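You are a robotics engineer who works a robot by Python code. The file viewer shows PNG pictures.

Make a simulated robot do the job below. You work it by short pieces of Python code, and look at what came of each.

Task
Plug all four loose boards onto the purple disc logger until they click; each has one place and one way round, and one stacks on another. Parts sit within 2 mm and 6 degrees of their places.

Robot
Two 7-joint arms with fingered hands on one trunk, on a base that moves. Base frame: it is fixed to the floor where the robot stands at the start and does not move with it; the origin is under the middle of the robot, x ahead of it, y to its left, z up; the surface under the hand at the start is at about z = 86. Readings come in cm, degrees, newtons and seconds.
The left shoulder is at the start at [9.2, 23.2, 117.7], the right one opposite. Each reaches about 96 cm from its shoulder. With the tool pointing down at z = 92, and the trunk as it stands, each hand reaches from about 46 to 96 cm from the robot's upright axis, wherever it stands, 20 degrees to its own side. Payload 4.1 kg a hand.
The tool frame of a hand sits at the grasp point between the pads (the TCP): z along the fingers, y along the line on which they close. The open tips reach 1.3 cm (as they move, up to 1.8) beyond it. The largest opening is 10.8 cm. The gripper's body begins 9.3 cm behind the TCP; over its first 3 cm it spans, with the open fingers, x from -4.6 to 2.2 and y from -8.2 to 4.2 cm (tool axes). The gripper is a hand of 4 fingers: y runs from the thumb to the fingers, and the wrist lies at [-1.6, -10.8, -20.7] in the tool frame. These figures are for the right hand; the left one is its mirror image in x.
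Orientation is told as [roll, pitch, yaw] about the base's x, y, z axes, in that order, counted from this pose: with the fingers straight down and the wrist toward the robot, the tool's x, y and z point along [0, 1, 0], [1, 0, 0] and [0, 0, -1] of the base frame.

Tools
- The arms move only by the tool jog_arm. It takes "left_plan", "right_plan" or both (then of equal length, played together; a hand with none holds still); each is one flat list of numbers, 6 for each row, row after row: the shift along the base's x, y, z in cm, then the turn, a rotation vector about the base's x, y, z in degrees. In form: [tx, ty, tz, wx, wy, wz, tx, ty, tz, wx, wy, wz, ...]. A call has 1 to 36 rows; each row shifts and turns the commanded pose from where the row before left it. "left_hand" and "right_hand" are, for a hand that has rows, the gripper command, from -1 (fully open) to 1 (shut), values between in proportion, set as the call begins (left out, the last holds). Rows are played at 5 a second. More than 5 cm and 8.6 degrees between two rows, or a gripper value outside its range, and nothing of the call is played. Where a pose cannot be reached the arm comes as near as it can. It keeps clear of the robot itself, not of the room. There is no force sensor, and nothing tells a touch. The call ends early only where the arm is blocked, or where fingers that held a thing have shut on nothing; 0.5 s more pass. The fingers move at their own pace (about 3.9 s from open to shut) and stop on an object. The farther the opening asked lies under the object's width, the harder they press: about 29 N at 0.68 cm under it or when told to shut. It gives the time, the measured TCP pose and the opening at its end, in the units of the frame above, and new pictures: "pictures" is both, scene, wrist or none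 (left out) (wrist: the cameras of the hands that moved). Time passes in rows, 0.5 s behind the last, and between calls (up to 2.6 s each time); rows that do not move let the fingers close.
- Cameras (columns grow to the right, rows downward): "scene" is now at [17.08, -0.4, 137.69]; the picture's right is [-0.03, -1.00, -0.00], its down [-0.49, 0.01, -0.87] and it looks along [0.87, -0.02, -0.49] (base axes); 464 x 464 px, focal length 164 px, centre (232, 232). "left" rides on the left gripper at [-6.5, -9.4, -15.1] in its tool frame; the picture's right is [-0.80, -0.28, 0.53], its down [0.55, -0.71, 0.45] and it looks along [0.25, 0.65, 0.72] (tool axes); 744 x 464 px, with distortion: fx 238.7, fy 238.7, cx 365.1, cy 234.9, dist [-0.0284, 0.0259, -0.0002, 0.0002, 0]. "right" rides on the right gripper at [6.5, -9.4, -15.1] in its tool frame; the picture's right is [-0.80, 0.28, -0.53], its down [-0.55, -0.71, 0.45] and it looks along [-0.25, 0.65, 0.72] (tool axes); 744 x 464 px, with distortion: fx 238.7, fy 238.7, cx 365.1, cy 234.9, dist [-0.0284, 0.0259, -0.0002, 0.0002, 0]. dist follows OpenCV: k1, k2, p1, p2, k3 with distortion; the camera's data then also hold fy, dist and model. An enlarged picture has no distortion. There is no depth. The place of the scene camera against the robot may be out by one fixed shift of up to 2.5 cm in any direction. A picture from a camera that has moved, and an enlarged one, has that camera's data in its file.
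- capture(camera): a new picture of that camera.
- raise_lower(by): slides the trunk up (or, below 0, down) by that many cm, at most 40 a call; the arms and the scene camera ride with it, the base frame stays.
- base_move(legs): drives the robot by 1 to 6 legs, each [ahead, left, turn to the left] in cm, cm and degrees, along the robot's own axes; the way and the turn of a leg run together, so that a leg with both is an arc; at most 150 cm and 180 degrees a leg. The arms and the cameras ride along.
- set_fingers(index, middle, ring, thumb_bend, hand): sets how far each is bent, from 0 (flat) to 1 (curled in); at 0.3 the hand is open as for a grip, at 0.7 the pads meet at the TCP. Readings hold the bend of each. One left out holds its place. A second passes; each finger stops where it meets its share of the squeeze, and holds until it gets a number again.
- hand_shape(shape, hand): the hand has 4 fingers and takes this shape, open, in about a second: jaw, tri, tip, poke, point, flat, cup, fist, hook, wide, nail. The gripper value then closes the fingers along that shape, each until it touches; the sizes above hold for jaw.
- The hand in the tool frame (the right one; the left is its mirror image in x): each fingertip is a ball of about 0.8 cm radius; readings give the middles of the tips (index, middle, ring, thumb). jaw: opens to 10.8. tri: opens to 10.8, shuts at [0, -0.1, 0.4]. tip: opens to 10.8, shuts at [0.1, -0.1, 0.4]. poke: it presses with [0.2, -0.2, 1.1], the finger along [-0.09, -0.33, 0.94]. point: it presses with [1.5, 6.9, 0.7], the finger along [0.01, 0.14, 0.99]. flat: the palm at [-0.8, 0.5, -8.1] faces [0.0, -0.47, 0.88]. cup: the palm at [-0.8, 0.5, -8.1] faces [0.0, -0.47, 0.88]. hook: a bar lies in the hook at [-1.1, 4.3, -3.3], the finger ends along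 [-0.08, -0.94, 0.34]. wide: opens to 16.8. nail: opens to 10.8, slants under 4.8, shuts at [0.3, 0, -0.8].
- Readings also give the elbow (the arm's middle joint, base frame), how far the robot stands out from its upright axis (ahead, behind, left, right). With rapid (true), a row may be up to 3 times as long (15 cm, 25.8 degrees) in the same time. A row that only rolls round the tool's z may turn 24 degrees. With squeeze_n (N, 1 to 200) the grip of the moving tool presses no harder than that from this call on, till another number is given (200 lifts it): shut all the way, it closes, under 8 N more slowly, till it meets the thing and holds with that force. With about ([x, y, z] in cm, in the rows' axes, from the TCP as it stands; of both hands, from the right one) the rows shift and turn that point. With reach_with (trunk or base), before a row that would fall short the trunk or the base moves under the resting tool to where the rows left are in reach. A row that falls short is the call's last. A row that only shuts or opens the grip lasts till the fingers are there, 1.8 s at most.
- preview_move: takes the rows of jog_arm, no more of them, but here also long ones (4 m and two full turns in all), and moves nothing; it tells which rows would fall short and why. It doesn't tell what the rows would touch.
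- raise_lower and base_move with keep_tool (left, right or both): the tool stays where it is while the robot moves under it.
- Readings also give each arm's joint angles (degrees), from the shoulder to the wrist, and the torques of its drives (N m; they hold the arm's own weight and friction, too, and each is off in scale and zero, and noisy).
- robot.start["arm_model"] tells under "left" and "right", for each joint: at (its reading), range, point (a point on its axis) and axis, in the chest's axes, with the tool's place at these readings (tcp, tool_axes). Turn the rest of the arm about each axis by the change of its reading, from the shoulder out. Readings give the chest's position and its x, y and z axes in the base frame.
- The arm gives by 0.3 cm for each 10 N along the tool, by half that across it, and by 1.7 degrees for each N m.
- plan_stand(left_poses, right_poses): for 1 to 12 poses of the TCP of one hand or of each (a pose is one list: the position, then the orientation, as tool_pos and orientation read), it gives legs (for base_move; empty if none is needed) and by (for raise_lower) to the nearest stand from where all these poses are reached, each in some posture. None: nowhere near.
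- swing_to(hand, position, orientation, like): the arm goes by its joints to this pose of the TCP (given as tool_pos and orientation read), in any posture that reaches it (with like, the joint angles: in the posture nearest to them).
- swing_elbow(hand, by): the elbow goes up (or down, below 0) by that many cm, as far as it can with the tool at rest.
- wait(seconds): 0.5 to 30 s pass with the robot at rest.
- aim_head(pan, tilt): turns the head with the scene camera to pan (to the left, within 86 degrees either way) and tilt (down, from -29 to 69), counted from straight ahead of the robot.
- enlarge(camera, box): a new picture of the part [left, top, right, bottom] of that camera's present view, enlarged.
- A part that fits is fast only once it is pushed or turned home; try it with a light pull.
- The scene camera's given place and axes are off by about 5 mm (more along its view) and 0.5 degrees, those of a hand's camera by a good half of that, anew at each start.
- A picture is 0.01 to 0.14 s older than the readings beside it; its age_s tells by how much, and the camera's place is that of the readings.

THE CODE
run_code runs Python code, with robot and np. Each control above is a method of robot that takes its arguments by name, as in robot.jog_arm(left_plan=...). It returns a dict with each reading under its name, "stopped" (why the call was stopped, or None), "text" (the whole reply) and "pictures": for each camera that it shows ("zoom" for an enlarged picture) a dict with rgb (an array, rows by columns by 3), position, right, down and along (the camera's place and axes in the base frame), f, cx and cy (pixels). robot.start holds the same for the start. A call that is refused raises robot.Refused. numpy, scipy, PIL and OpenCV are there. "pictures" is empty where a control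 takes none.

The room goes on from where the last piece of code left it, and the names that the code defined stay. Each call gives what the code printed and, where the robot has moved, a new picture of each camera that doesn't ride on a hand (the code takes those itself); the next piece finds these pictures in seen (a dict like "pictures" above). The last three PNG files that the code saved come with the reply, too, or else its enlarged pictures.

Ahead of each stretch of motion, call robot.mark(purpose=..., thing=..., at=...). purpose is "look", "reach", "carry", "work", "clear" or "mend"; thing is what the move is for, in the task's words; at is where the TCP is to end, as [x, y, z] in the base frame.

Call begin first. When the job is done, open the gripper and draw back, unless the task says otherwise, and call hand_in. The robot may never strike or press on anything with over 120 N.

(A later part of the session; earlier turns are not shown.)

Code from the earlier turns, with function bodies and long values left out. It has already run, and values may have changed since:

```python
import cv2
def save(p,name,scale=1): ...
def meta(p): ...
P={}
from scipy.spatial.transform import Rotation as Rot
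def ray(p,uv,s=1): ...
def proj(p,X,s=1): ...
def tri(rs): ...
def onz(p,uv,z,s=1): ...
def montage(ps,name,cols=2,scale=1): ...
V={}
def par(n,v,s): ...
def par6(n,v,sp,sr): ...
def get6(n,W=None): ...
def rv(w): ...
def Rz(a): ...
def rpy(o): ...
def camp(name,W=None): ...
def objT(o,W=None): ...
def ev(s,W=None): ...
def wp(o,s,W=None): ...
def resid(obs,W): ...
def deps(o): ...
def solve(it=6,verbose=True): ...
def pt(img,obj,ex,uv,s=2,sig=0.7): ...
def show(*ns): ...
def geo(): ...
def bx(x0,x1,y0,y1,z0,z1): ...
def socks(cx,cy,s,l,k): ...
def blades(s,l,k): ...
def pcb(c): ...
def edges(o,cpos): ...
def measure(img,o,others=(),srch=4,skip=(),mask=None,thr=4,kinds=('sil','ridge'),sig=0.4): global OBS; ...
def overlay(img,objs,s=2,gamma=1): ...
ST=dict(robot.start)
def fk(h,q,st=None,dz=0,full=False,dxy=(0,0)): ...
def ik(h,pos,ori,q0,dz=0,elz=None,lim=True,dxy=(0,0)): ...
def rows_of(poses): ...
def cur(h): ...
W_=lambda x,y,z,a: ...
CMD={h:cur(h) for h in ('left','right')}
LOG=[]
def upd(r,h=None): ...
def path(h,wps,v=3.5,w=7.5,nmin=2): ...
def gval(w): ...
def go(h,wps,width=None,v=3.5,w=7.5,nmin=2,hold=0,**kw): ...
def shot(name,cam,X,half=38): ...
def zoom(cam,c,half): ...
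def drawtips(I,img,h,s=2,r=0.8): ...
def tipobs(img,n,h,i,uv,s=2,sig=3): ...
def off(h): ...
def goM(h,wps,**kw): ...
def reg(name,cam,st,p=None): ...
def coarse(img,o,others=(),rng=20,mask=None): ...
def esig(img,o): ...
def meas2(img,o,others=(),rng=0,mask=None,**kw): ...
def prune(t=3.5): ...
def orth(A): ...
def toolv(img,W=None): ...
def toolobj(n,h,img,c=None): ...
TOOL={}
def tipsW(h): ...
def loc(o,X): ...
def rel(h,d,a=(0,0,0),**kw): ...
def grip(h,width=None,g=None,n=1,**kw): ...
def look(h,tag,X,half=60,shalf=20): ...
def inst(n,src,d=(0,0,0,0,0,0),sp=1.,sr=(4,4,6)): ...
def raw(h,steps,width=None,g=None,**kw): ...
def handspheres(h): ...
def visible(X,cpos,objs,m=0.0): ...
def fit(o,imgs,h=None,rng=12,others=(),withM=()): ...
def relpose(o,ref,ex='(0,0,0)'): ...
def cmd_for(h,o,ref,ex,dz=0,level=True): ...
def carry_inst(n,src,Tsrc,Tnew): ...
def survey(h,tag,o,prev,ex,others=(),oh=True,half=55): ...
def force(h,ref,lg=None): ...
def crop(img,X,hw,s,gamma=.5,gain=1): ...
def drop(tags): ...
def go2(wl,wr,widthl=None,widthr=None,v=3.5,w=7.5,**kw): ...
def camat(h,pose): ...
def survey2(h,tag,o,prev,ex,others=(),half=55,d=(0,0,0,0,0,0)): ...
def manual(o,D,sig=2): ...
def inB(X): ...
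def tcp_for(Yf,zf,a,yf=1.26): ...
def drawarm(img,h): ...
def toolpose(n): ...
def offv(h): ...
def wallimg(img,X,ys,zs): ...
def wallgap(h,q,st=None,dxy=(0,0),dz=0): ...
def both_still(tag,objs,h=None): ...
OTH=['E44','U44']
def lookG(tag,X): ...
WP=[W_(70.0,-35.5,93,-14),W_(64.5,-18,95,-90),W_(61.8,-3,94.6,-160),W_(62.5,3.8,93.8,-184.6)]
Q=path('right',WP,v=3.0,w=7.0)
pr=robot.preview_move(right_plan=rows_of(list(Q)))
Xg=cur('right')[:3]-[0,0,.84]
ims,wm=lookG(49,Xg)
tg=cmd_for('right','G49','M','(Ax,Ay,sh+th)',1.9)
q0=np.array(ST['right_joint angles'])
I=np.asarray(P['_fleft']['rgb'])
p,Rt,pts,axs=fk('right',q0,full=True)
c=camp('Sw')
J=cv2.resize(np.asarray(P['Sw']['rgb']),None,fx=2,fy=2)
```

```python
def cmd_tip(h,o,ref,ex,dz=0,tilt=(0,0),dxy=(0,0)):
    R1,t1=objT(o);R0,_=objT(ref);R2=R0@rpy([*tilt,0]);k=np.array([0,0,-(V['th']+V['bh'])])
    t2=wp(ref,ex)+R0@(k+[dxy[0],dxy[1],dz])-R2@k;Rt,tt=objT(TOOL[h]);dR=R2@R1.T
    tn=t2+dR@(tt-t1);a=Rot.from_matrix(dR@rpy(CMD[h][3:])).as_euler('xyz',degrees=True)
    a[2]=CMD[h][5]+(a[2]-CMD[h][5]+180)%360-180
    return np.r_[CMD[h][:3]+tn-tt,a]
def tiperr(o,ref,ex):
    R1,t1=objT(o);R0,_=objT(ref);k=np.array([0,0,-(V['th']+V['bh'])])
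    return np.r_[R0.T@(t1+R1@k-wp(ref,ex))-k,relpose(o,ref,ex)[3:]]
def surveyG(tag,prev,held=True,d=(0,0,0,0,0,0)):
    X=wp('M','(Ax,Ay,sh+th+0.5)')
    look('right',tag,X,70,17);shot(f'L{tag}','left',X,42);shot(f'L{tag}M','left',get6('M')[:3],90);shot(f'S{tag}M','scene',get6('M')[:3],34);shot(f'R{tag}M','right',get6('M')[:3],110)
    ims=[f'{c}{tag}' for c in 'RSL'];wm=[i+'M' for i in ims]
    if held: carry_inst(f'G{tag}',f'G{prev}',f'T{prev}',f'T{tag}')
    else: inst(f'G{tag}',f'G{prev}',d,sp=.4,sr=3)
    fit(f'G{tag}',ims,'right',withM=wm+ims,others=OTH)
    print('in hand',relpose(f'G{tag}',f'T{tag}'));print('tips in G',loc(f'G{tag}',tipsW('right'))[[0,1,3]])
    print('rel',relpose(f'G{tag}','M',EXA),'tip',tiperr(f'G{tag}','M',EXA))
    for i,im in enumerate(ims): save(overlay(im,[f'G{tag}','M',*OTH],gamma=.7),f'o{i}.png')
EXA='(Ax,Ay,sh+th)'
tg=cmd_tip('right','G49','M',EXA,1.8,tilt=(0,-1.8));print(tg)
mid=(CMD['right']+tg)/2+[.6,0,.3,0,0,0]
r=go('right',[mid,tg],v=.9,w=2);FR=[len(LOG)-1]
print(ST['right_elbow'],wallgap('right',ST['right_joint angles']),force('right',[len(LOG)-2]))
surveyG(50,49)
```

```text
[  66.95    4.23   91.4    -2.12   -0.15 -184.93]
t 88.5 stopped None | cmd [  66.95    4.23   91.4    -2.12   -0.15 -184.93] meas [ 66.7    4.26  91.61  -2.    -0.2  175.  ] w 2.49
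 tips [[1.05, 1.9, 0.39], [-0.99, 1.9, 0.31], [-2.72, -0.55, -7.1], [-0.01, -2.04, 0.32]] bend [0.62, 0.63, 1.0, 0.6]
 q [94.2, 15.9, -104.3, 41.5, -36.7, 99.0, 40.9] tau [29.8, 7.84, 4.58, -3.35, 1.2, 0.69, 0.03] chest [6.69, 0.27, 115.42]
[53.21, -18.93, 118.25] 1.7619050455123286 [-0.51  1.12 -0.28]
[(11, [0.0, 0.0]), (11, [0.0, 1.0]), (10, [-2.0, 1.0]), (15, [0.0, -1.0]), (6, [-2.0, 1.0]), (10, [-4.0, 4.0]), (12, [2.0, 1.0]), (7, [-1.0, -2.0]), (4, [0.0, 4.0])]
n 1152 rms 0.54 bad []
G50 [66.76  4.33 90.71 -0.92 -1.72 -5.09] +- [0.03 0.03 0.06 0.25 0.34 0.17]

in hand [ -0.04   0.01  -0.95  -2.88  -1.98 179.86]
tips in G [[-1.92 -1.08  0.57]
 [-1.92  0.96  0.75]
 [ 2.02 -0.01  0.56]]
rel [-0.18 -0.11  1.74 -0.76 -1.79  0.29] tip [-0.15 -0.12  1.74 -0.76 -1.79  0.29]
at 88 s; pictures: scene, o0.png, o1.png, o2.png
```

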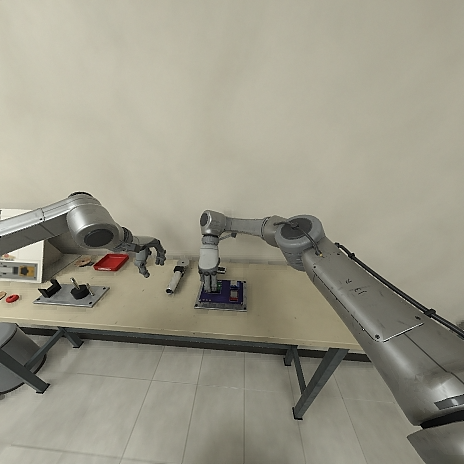

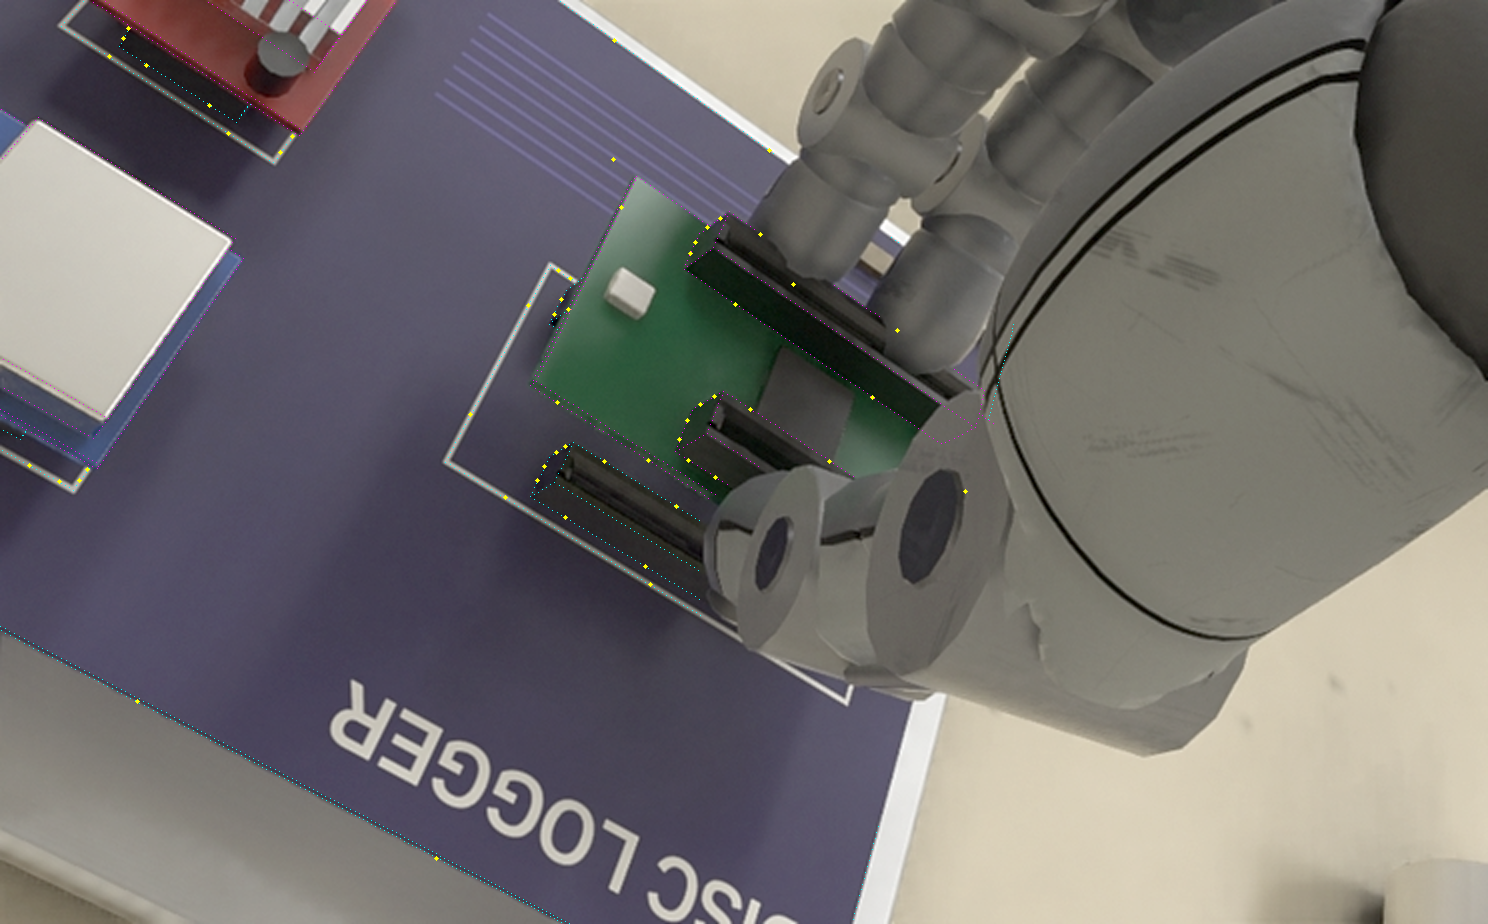

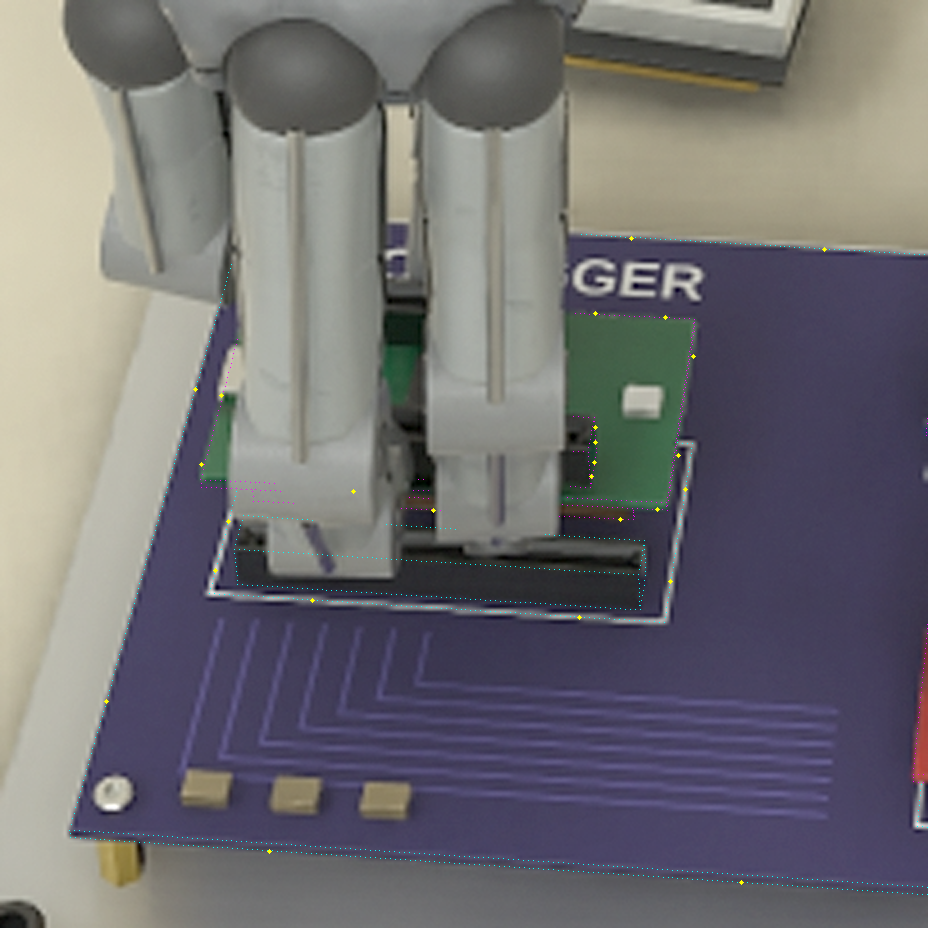

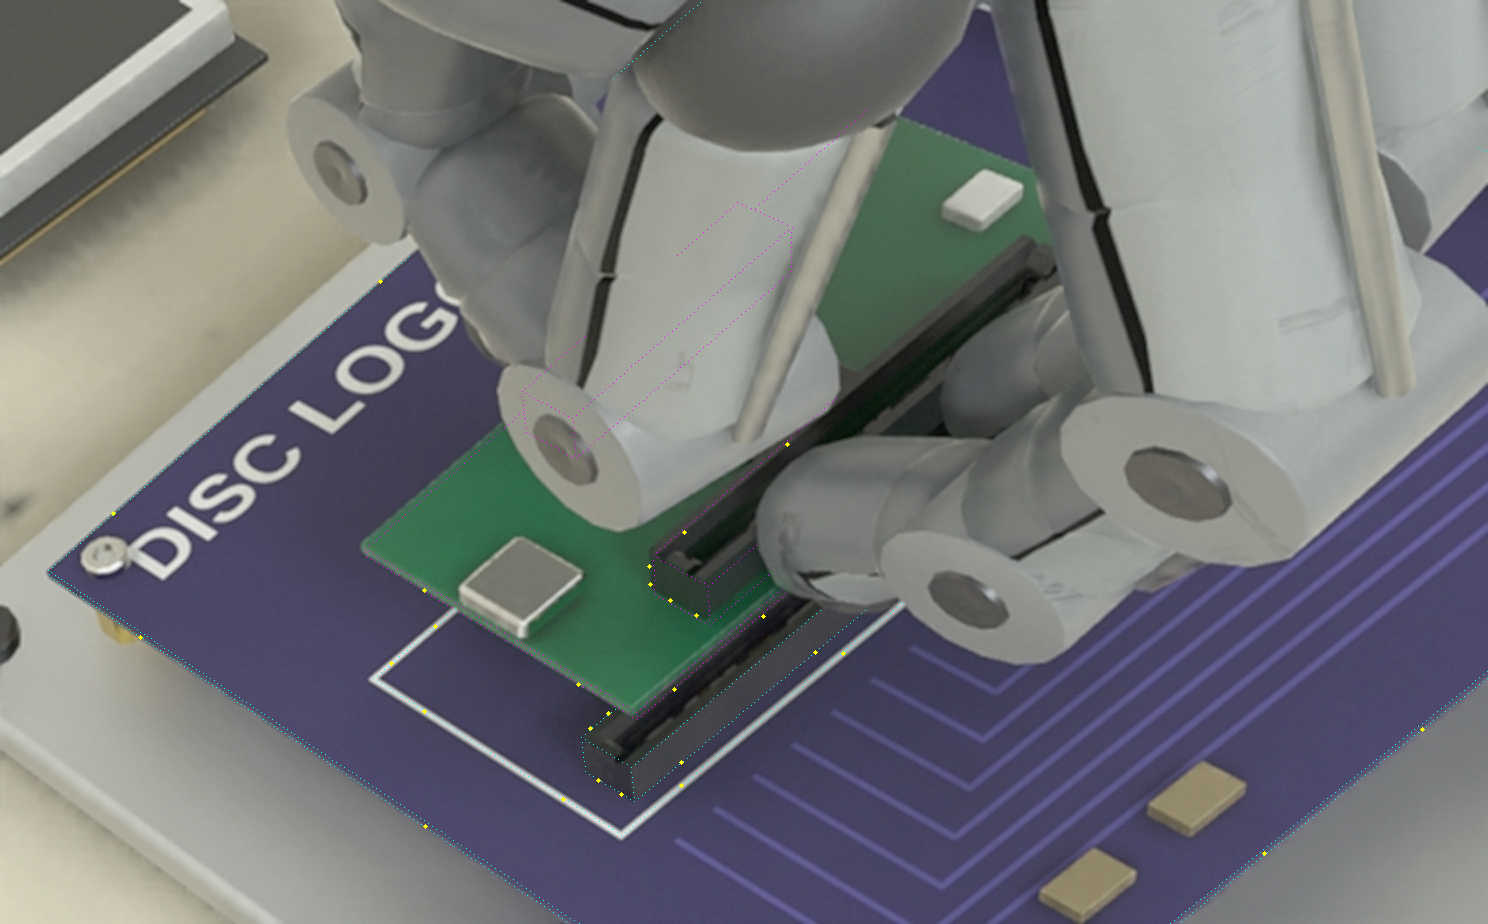

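```python
tg=cmd_tip('right','G50','M',EXA,0.92,tilt=(0,-1.8));print(tg)
r=go('right',[tg],v=.5,w=2,nmin=3);FR=[len(LOG)-2,len(LOG)-1]
print(ST['right_elbow'],wallgap('right',ST['right_joint angles']),force('right',[len(LOG)-2]))
surveyG(51,50)
```

```text
[  67.11    4.31   90.58   -2.89   -0.14 -185.19]
t 89.8 stopped None | cmd [  67.11    4.31   90.58   -2.89   -0.14 -185.19] meas [ 66.96   4.51  90.88  -2.9    0.2  174.7 ] w 2.49
 tips [[1.05, 1.9, 0.39], [-0.99, 1.9, 0.31], [-2.72, -0.55, -7.1], [-0.01, -2.04, 0.32]] bend [0.62, 0.63, 1.0, 0.6]
 q [93.5, 15.7, -104.1, 41.1, -36.8, 97.9, 40.5] tau [29.81, 7.53, 4.83, -3.34, 1.27, 0.56, 0.06] chest [6.69, 0.26, 115.42]
[53.56, -18.73, 117.84] 1.7128567054839472 [-0.15 -0.62  0.11]
[(10, [-3.0, 1.0]), (11, [0.0, 1.0]), (11, [-3.0, 2.0]), (14, [-4.0, 1.0]), (6, [-2.0, 1.0]), (8, [-3.0, 4.0]), (10, [-1.0, 1.0]), (7, [1.0, 0.0]), (6, [-2.0, -2.0])]
n 1239 rms 0.55 bad []
G51 [67.04  4.55 89.94  0.5  -1.97 -5.77] +- [0.03 0.03 0.06 0.25 0.29 0.16]

in hand [ -0.07   0.    -0.9   -2.22  -1.78 179.6 ]
tips in G [[-1.94 -1.08  0.53]
 [-1.96  0.95  0.69]
 [ 1.99  0.    0.52]]
rel [ 0.08  0.13  0.97  0.69 -1.9  -0.42] tip [ 0.11  0.15  0.97  0.69 -1.9  -0.42]
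at 90 s; pictures: scene, o0.png, o1.png, o2.png
```

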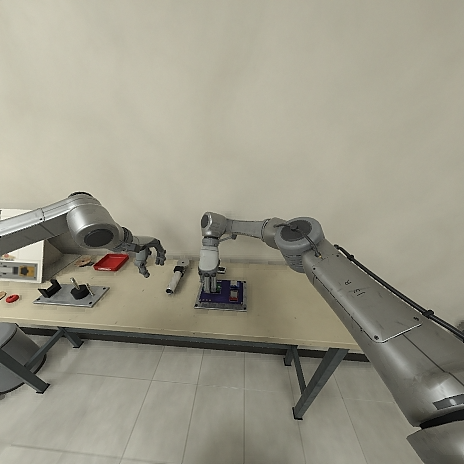

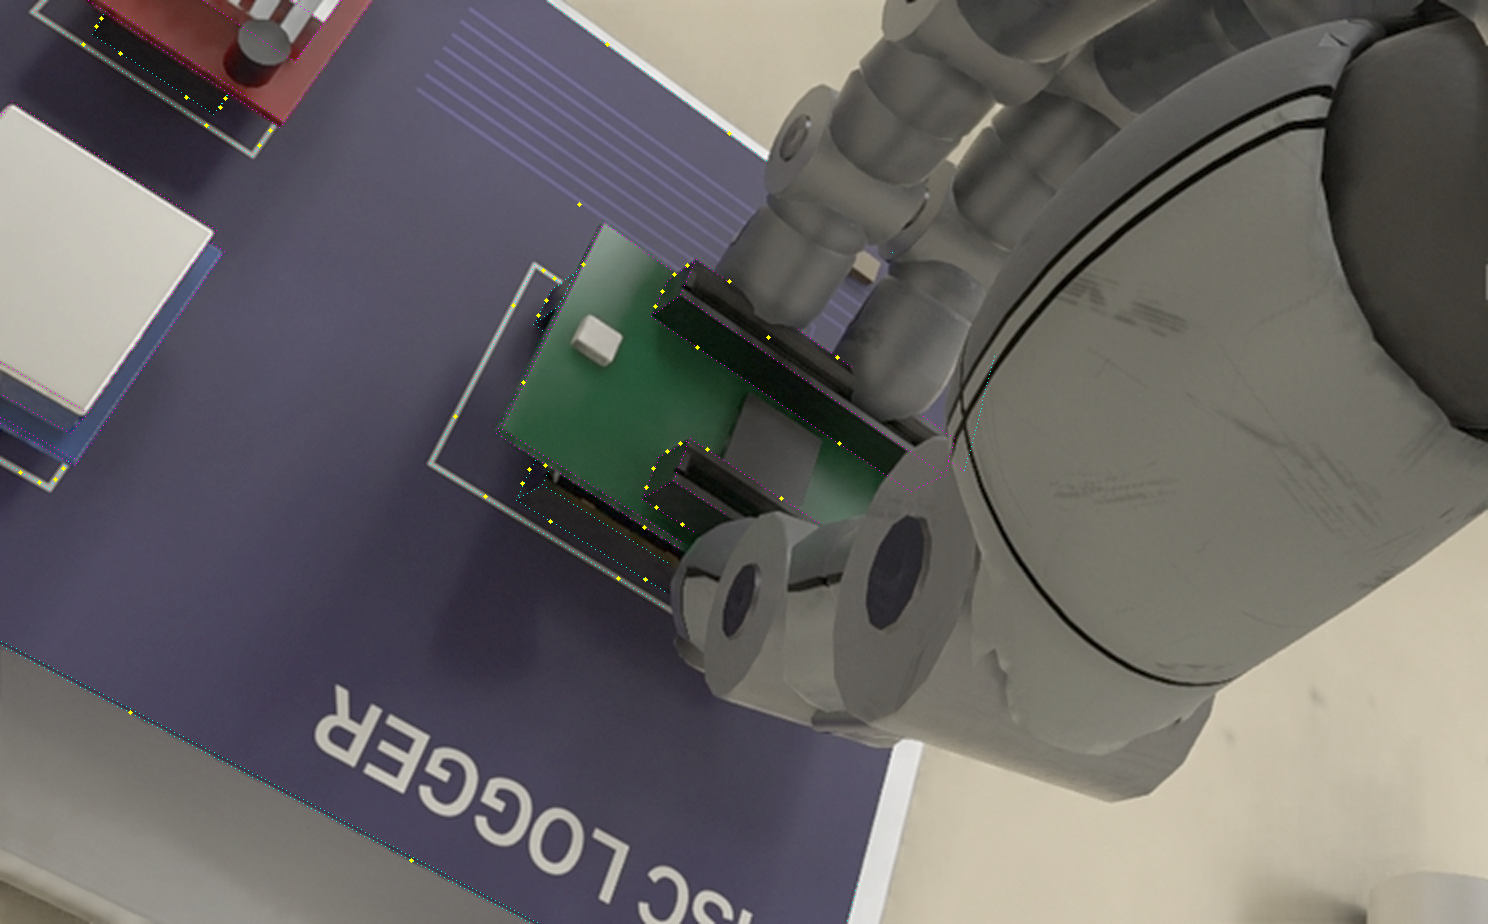

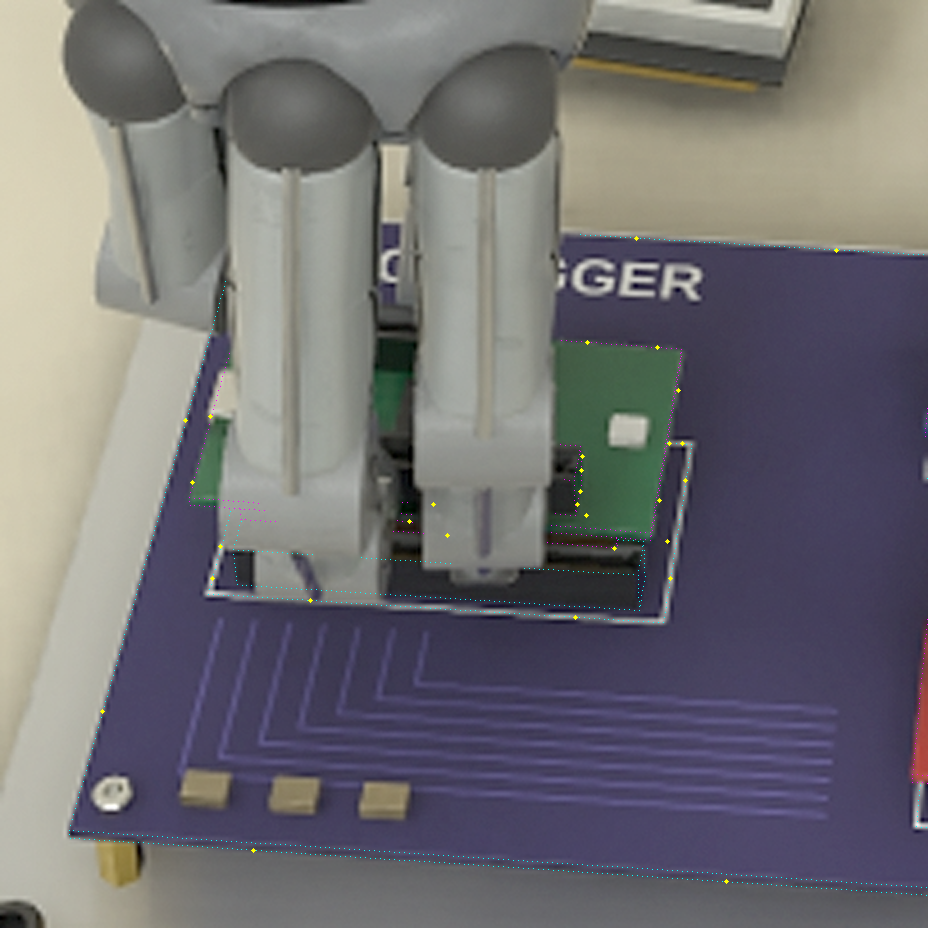

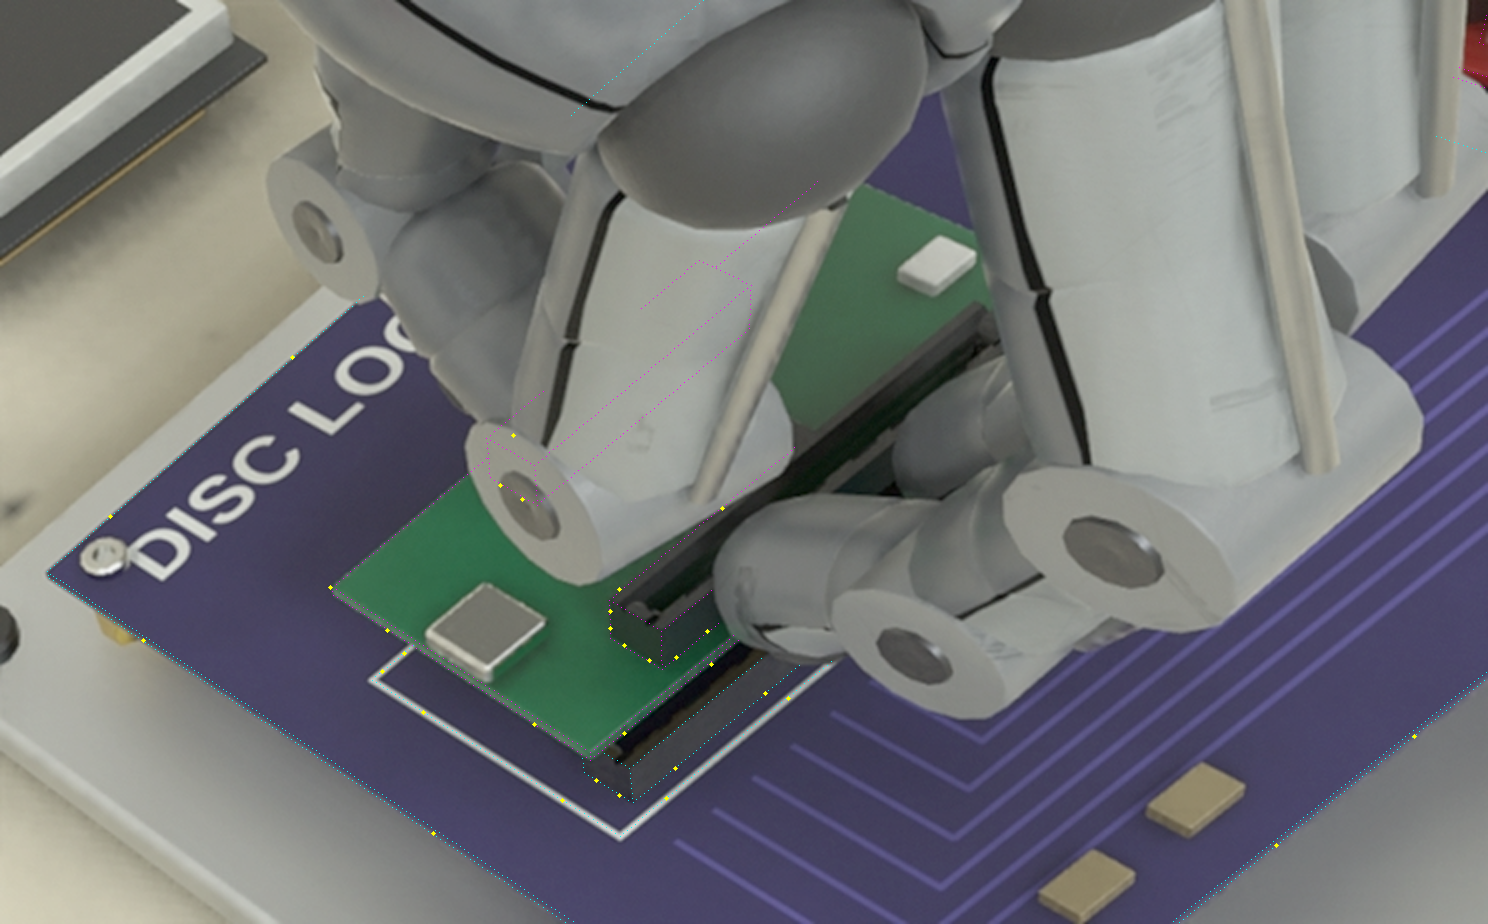

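```python
R0=objT('M')[0];d=R0@np.array([-.085,-.115,-.10])
r=raw('right',[d*[.6,.6,.3],d*[.4,.4,.7]])
print(force('right',FR))
surveyG(52,51)
```

```text
t 90.7 stopped None | cmd [  67.01    4.2    90.48   -2.89   -0.14 -185.19] meas [ 66.86   4.38  90.85  -3.     0.2  174.7 ] w 2.45
 tips [[1.05, 1.9, 0.39], [-0.97, 1.75, 0.38], [-2.72, -0.55, -7.1], [-0.01, -2.04, 0.32]] bend [0.62, 0.63, 1.0, 0.61]
 q [93.5, 16.0, -104.0, 41.8, -36.9, 97.5, 40.8] tau [29.15, 7.06, 4.76, -3.41, 1.29, 0.64, 0.04] chest [6.69, 0.27, 115.42]
[ 0.26 -0.29  0.41]
[(11, [0.0, 2.0]), (11, [0.0, 1.0]), (11, [-3.0, 2.0]), (13, [2.0, 4.0]), (6, [-2.0, 1.0]), (8, [-3.0, 3.0]), (10, [2.0, 2.0]), (5, [-2.0, 0.0]), (6, [-4.0, 3.0])]
n 1321 rms 0.55 bad []
G52 [66.94  4.49 89.93 -0.05 -1.6  -6.13] +- [0.03 0.03 0.06 0.25 0.3  0.17]

in hand [ -0.08   0.    -0.93  -2.91  -1.46 179.29]
tips in G [[-1.95 -1.1   0.54]
 [-1.83  0.92  0.65]
 [ 1.97  0.01  0.56]]
rel [-0.02  0.07  0.96  0.12 -1.59 -0.77] tip [ 0.01  0.07  0.96  0.12 -1.59 -0.77]
at 91 s; pictures: scene, o0.png, o1.png, o2.png
```

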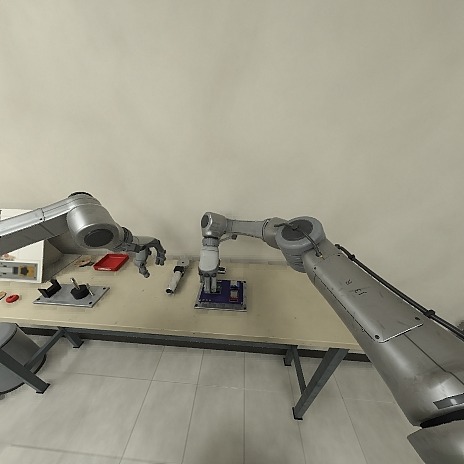

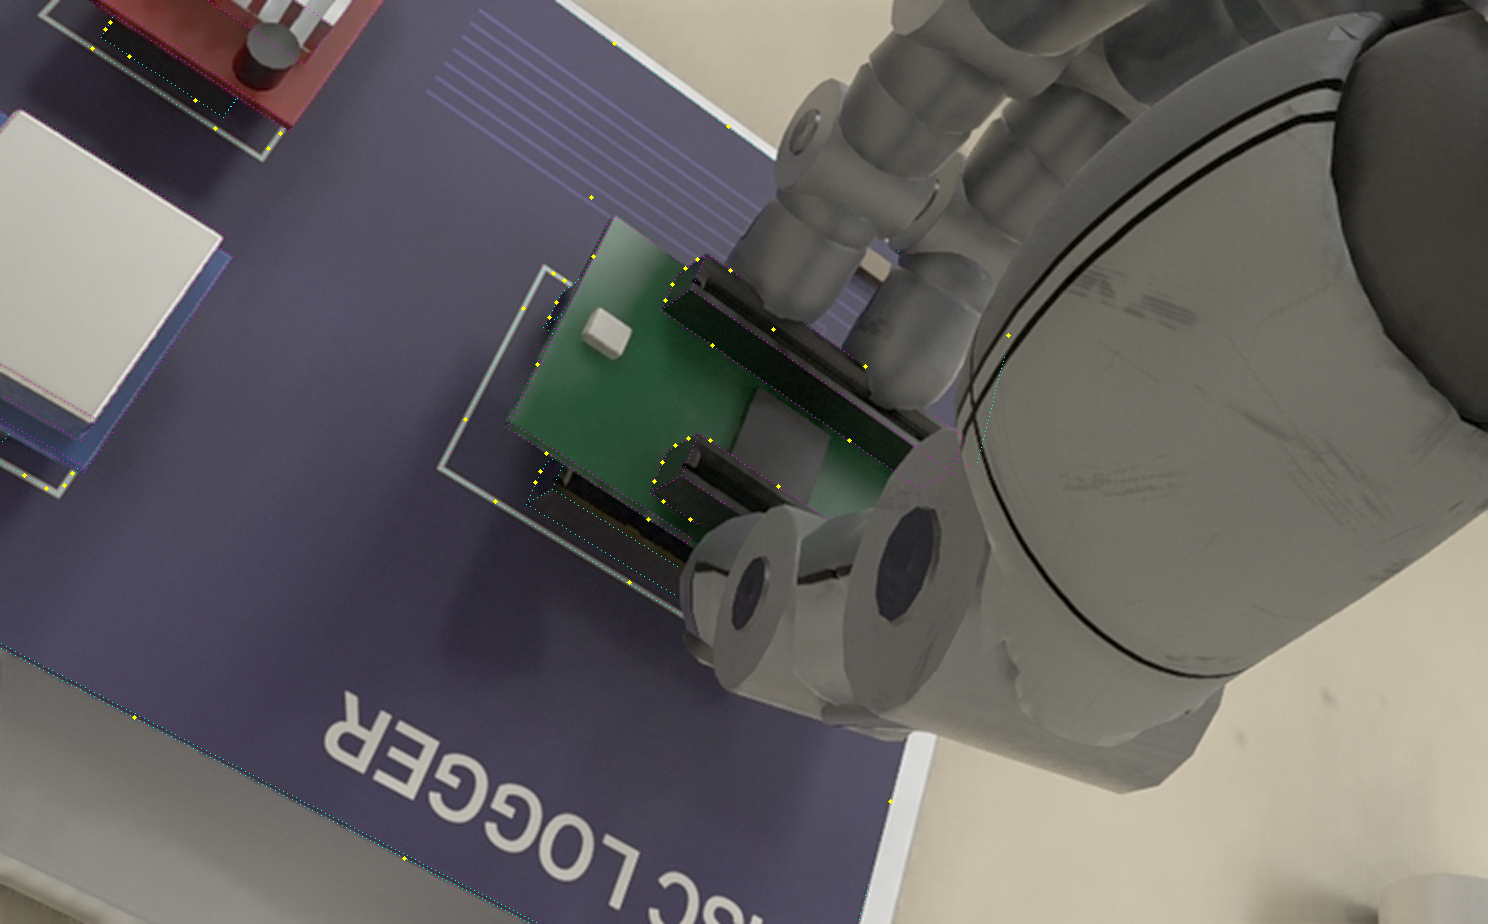

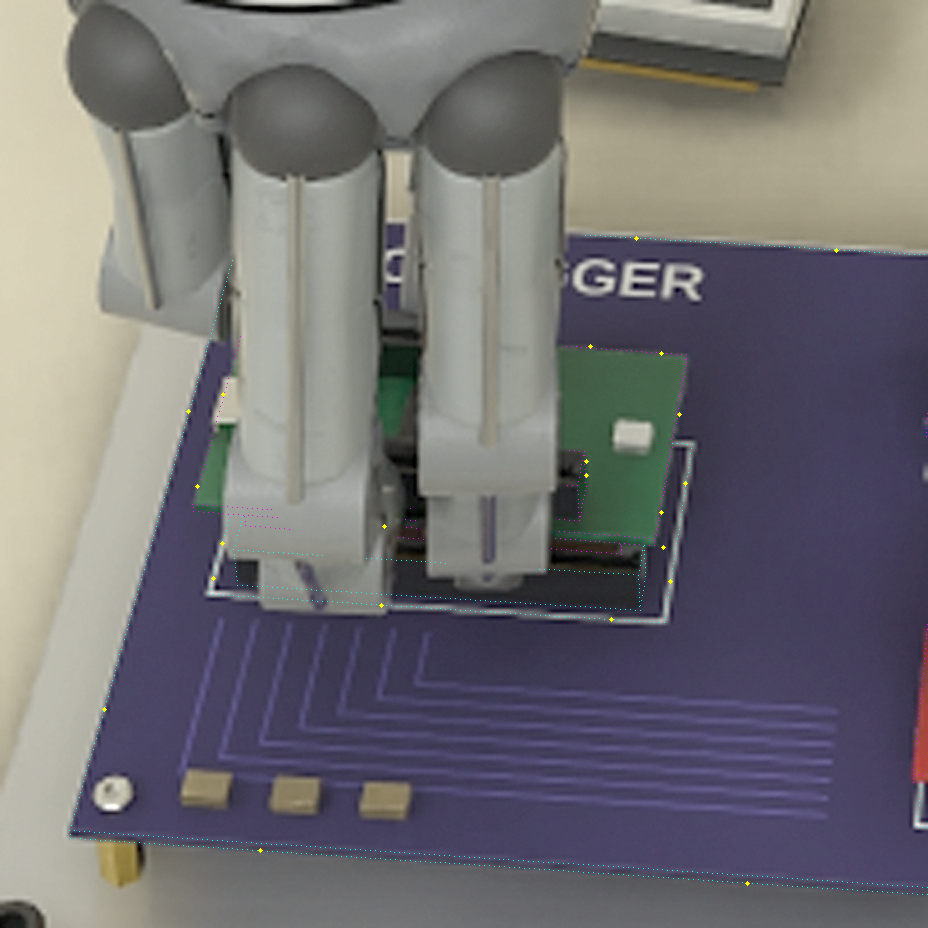

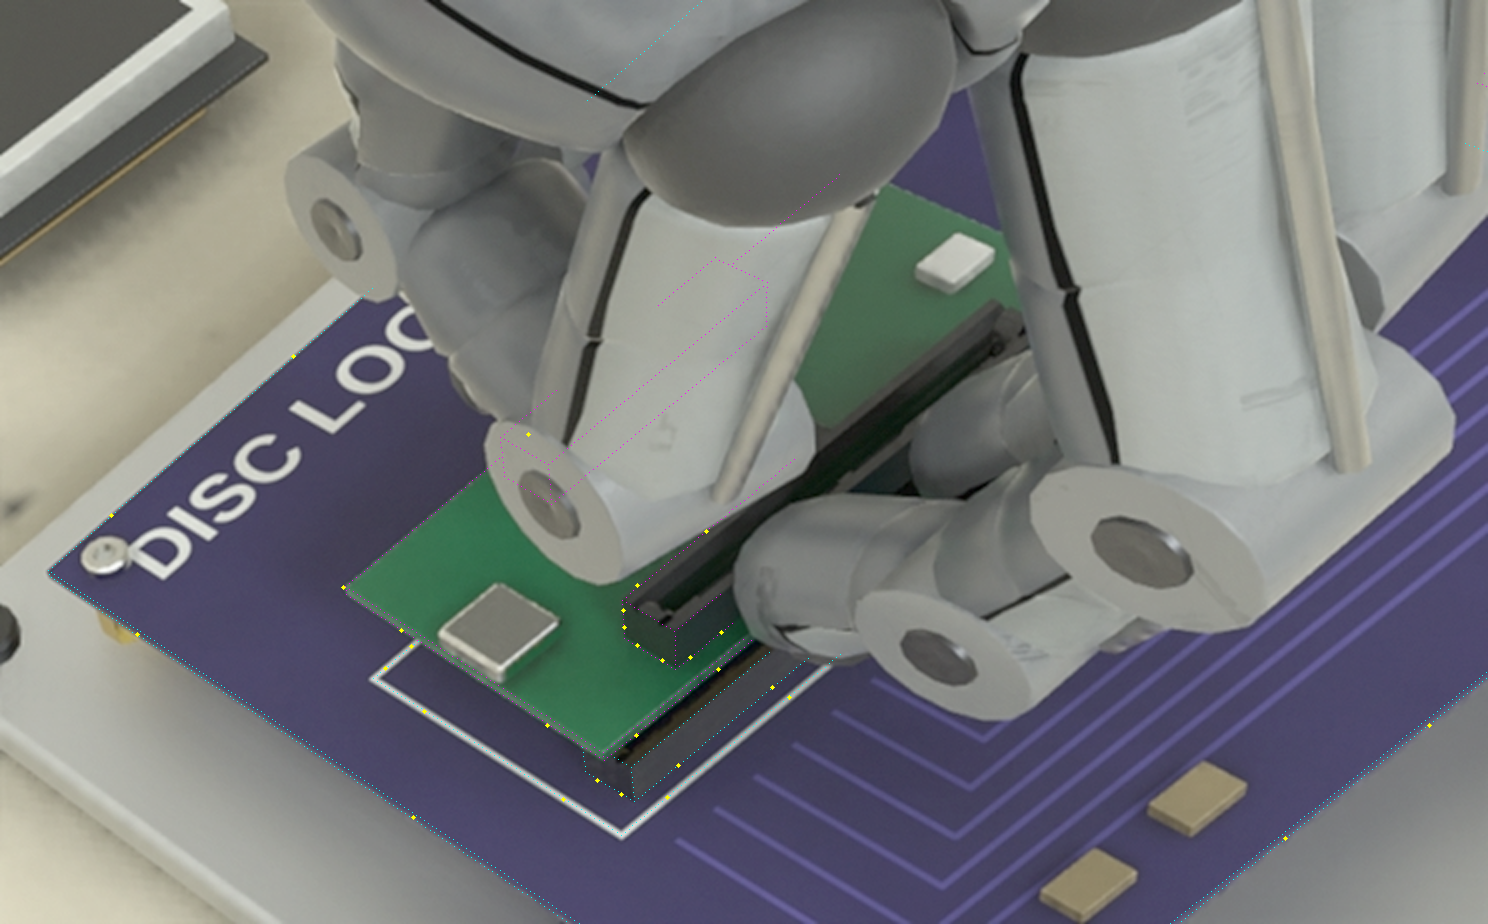

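```python
robot.mark(purpose='work',thing='green board',at=[66.9,4.35,90.0])
FR=[len(LOG)-3,len(LOG)-2,len(LOG)-1]
r=raw('right',[(0,-.04,-.1,0,0,.5),(0,0,-.15),(0,0,-.15),(0,0,-.15),(0,0,-.15)])
print(force('right',FR))
surveyG(53,52)
```

```text
t 92.2 stopped None | cmd [  67.01    4.16   89.78   -2.89   -0.14 -184.69] meas [ 66.83   4.29  90.41  -2.9    0.3  175.2 ] w 2.45
 tips [[1.03, 1.76, 0.47], [-1.02, 1.84, 0.36], [-2.72, -0.55, -7.1], [-0.09, -2.17, 0.32]] bend [0.62, 0.64, 1.0, 0.6]
 q [93.1, 15.8, -104.2, 41.5, -37.2, 97.5, 40.1] tau [24.15, 5.72, 2.21, -2.53, 0.16, 0.15, 0.01] chest [6.59, 0.25, 115.45]
[0.94 0.58 9.29]
[(12, [-2.0, -1.0]), (11, [1.0, 1.0]), (11, [-2.0, 1.0]), (9, [0.0, 0.0]), (6, [-2.0, 1.0]), (8, [-1.0, 4.0]), (11, [2.0, 2.0]), (6, [-2.0, 0.0]), (6, [-3.0, 1.0])]
n 1399 rms 0.54 bad []
G53 [66.94  4.41 89.5   1.23 -1.84 -5.31] +- [0.03 0.03 0.06 0.25 0.33 0.17]

in hand [ -0.15  -0.02  -0.87  -1.58  -1.54 179.6 ]
tips in G [[-1.89 -1.08  0.42]
 [-1.98  0.97  0.59]
 [ 2.04  0.07  0.5 ]]
rel [-0.02 -0.01  0.52  1.4  -1.71  0.03] tip [ 0.01  0.01  0.53  1.4  -1.71  0.03]
at 92 s; pictures: scene, o0.png, o1.png, o2.png
```

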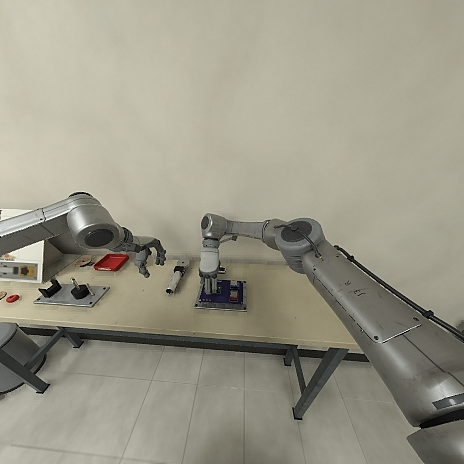

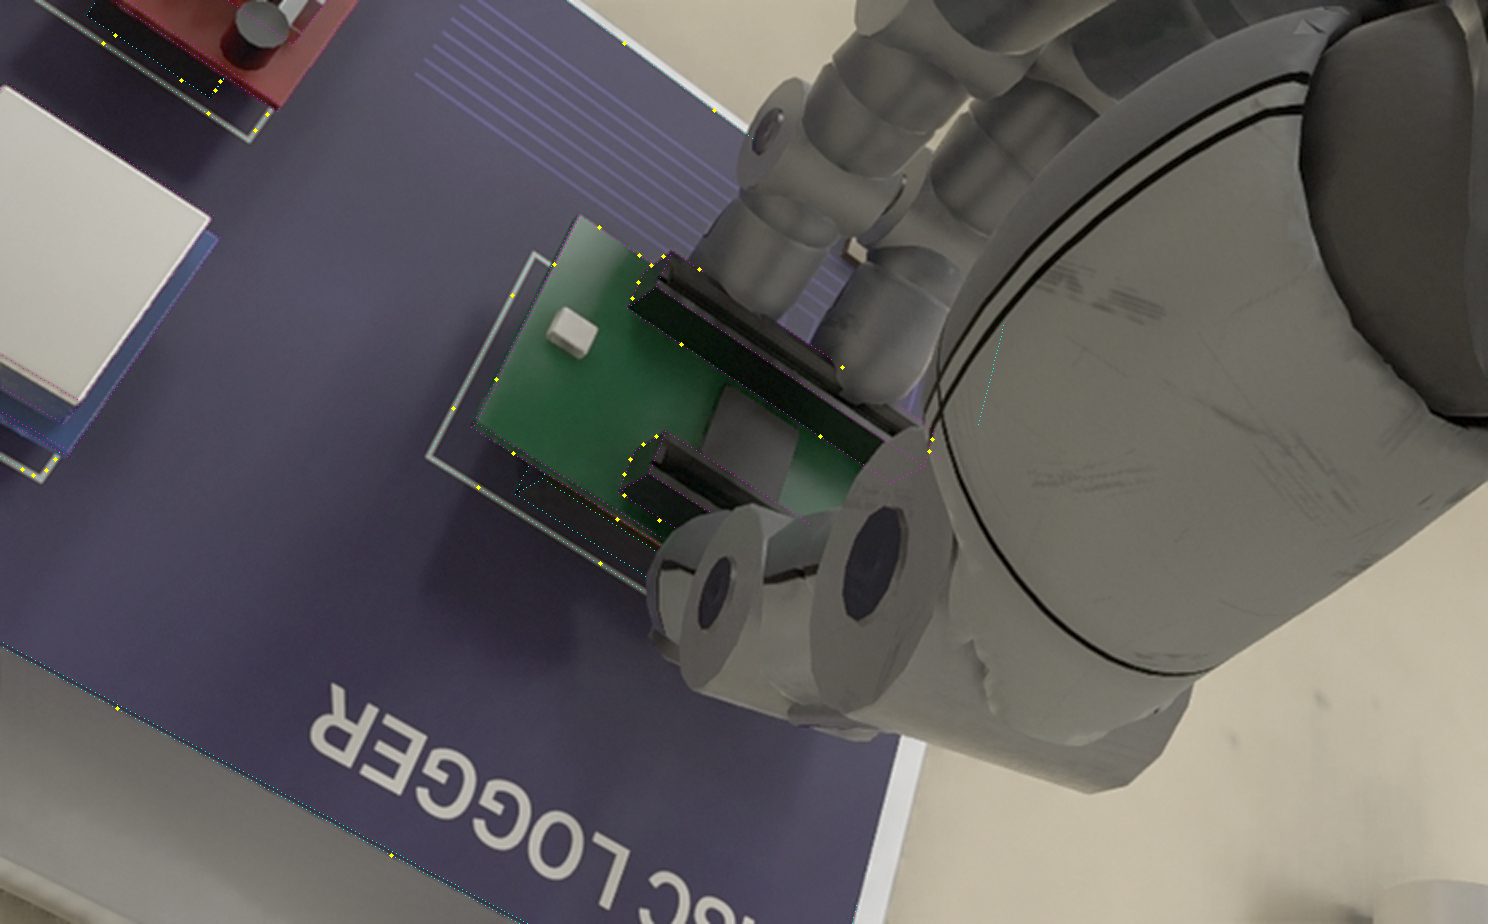

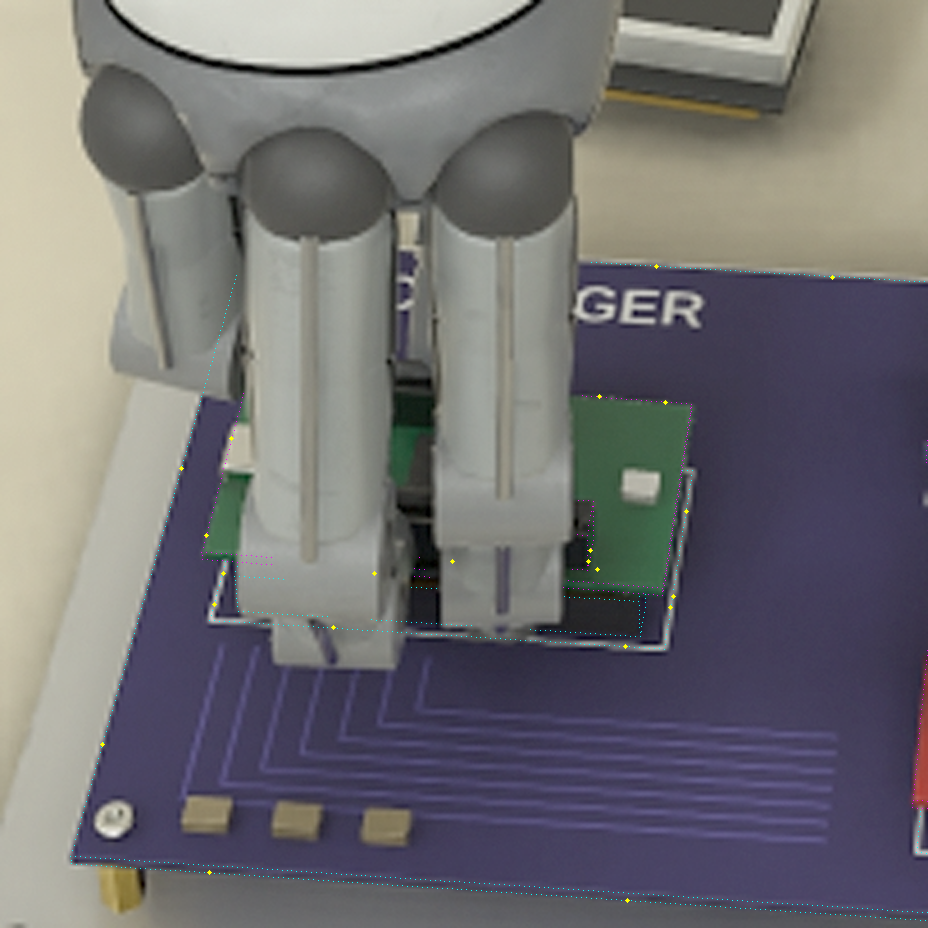

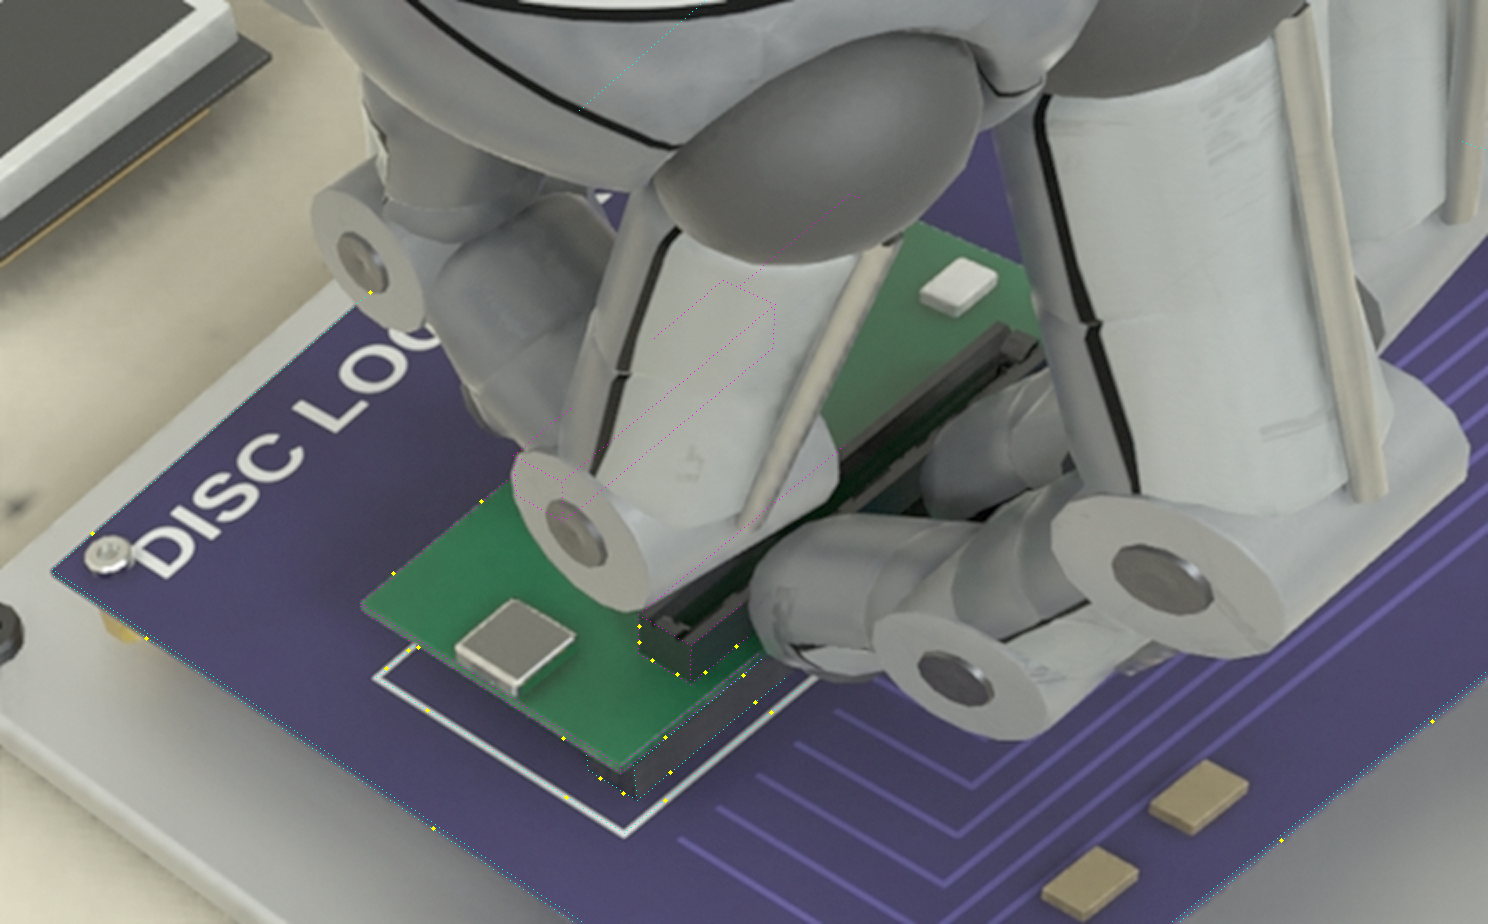

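```python
r=raw('right',[(0,0,-.1,.3),(0,0,-.15,.3),(0,0,-.15,.3),(0,0,-.15),(0,0,-.15),(0,0,-.1)],g=1,squeeze_n=15)
print(force('right',FR),wallgap('right',ST['right_joint angles']))
surveyG(54,53)
```

```text
t 93.9 stopped None | cmd [  67.01    4.16   88.98   -1.99   -0.14 -184.69] meas [ 66.8    4.45  89.96  -2.5    0.   175.2 ] w 2.52
 tips [[1.03, 1.76, 0.47], [-1.02, 1.68, 0.27], [-2.72, -0.55, -7.1], [-0.16, -2.11, 0.35]] bend [0.63, 0.64, 1.0, 0.6]
 q [92.7, 14.8, -104.6, 39.8, -37.3, 98.3, 39.6] tau [20.83, 3.5, 0.33, -2.17, -0.62, -1.35, -0.13] chest [6.43, 0.08, 115.52]
[-0.96 -1.8  18.4 ] 1.9033018466242062
[(11, [-2.0, 0.0]), (10, [0.0, 1.0]), (10, [-2.0, 3.0]), (10, [-1.0, 0.0]), (6, [1.0, 1.0]), (6, [-4.0, 6.0]), (11, [-1.0, -4.0]), (7, [5.0, -2.0]), (4, [-12.0, 8.0])]
n 1474 rms 0.55 bad []
G54 [66.95  4.4  89.17 -0.65 -1.34 -5.61] +- [0.03 0.02 0.06 0.25 0.33 0.17]

in hand [ -0.15  -0.02  -0.83  -3.04  -1.43 179.23]
tips in G [[-1.89 -1.1   0.35]
 [-1.83  0.94  0.65]
 [ 1.97  0.14  0.44]]
rel [ 0.   -0.03  0.2  -0.51 -1.39 -0.25] tip [ 0.02 -0.03  0.2  -0.51 -1.39 -0.25]
at 94 s; pictures: scene, o0.png, o1.png, o2.png
```

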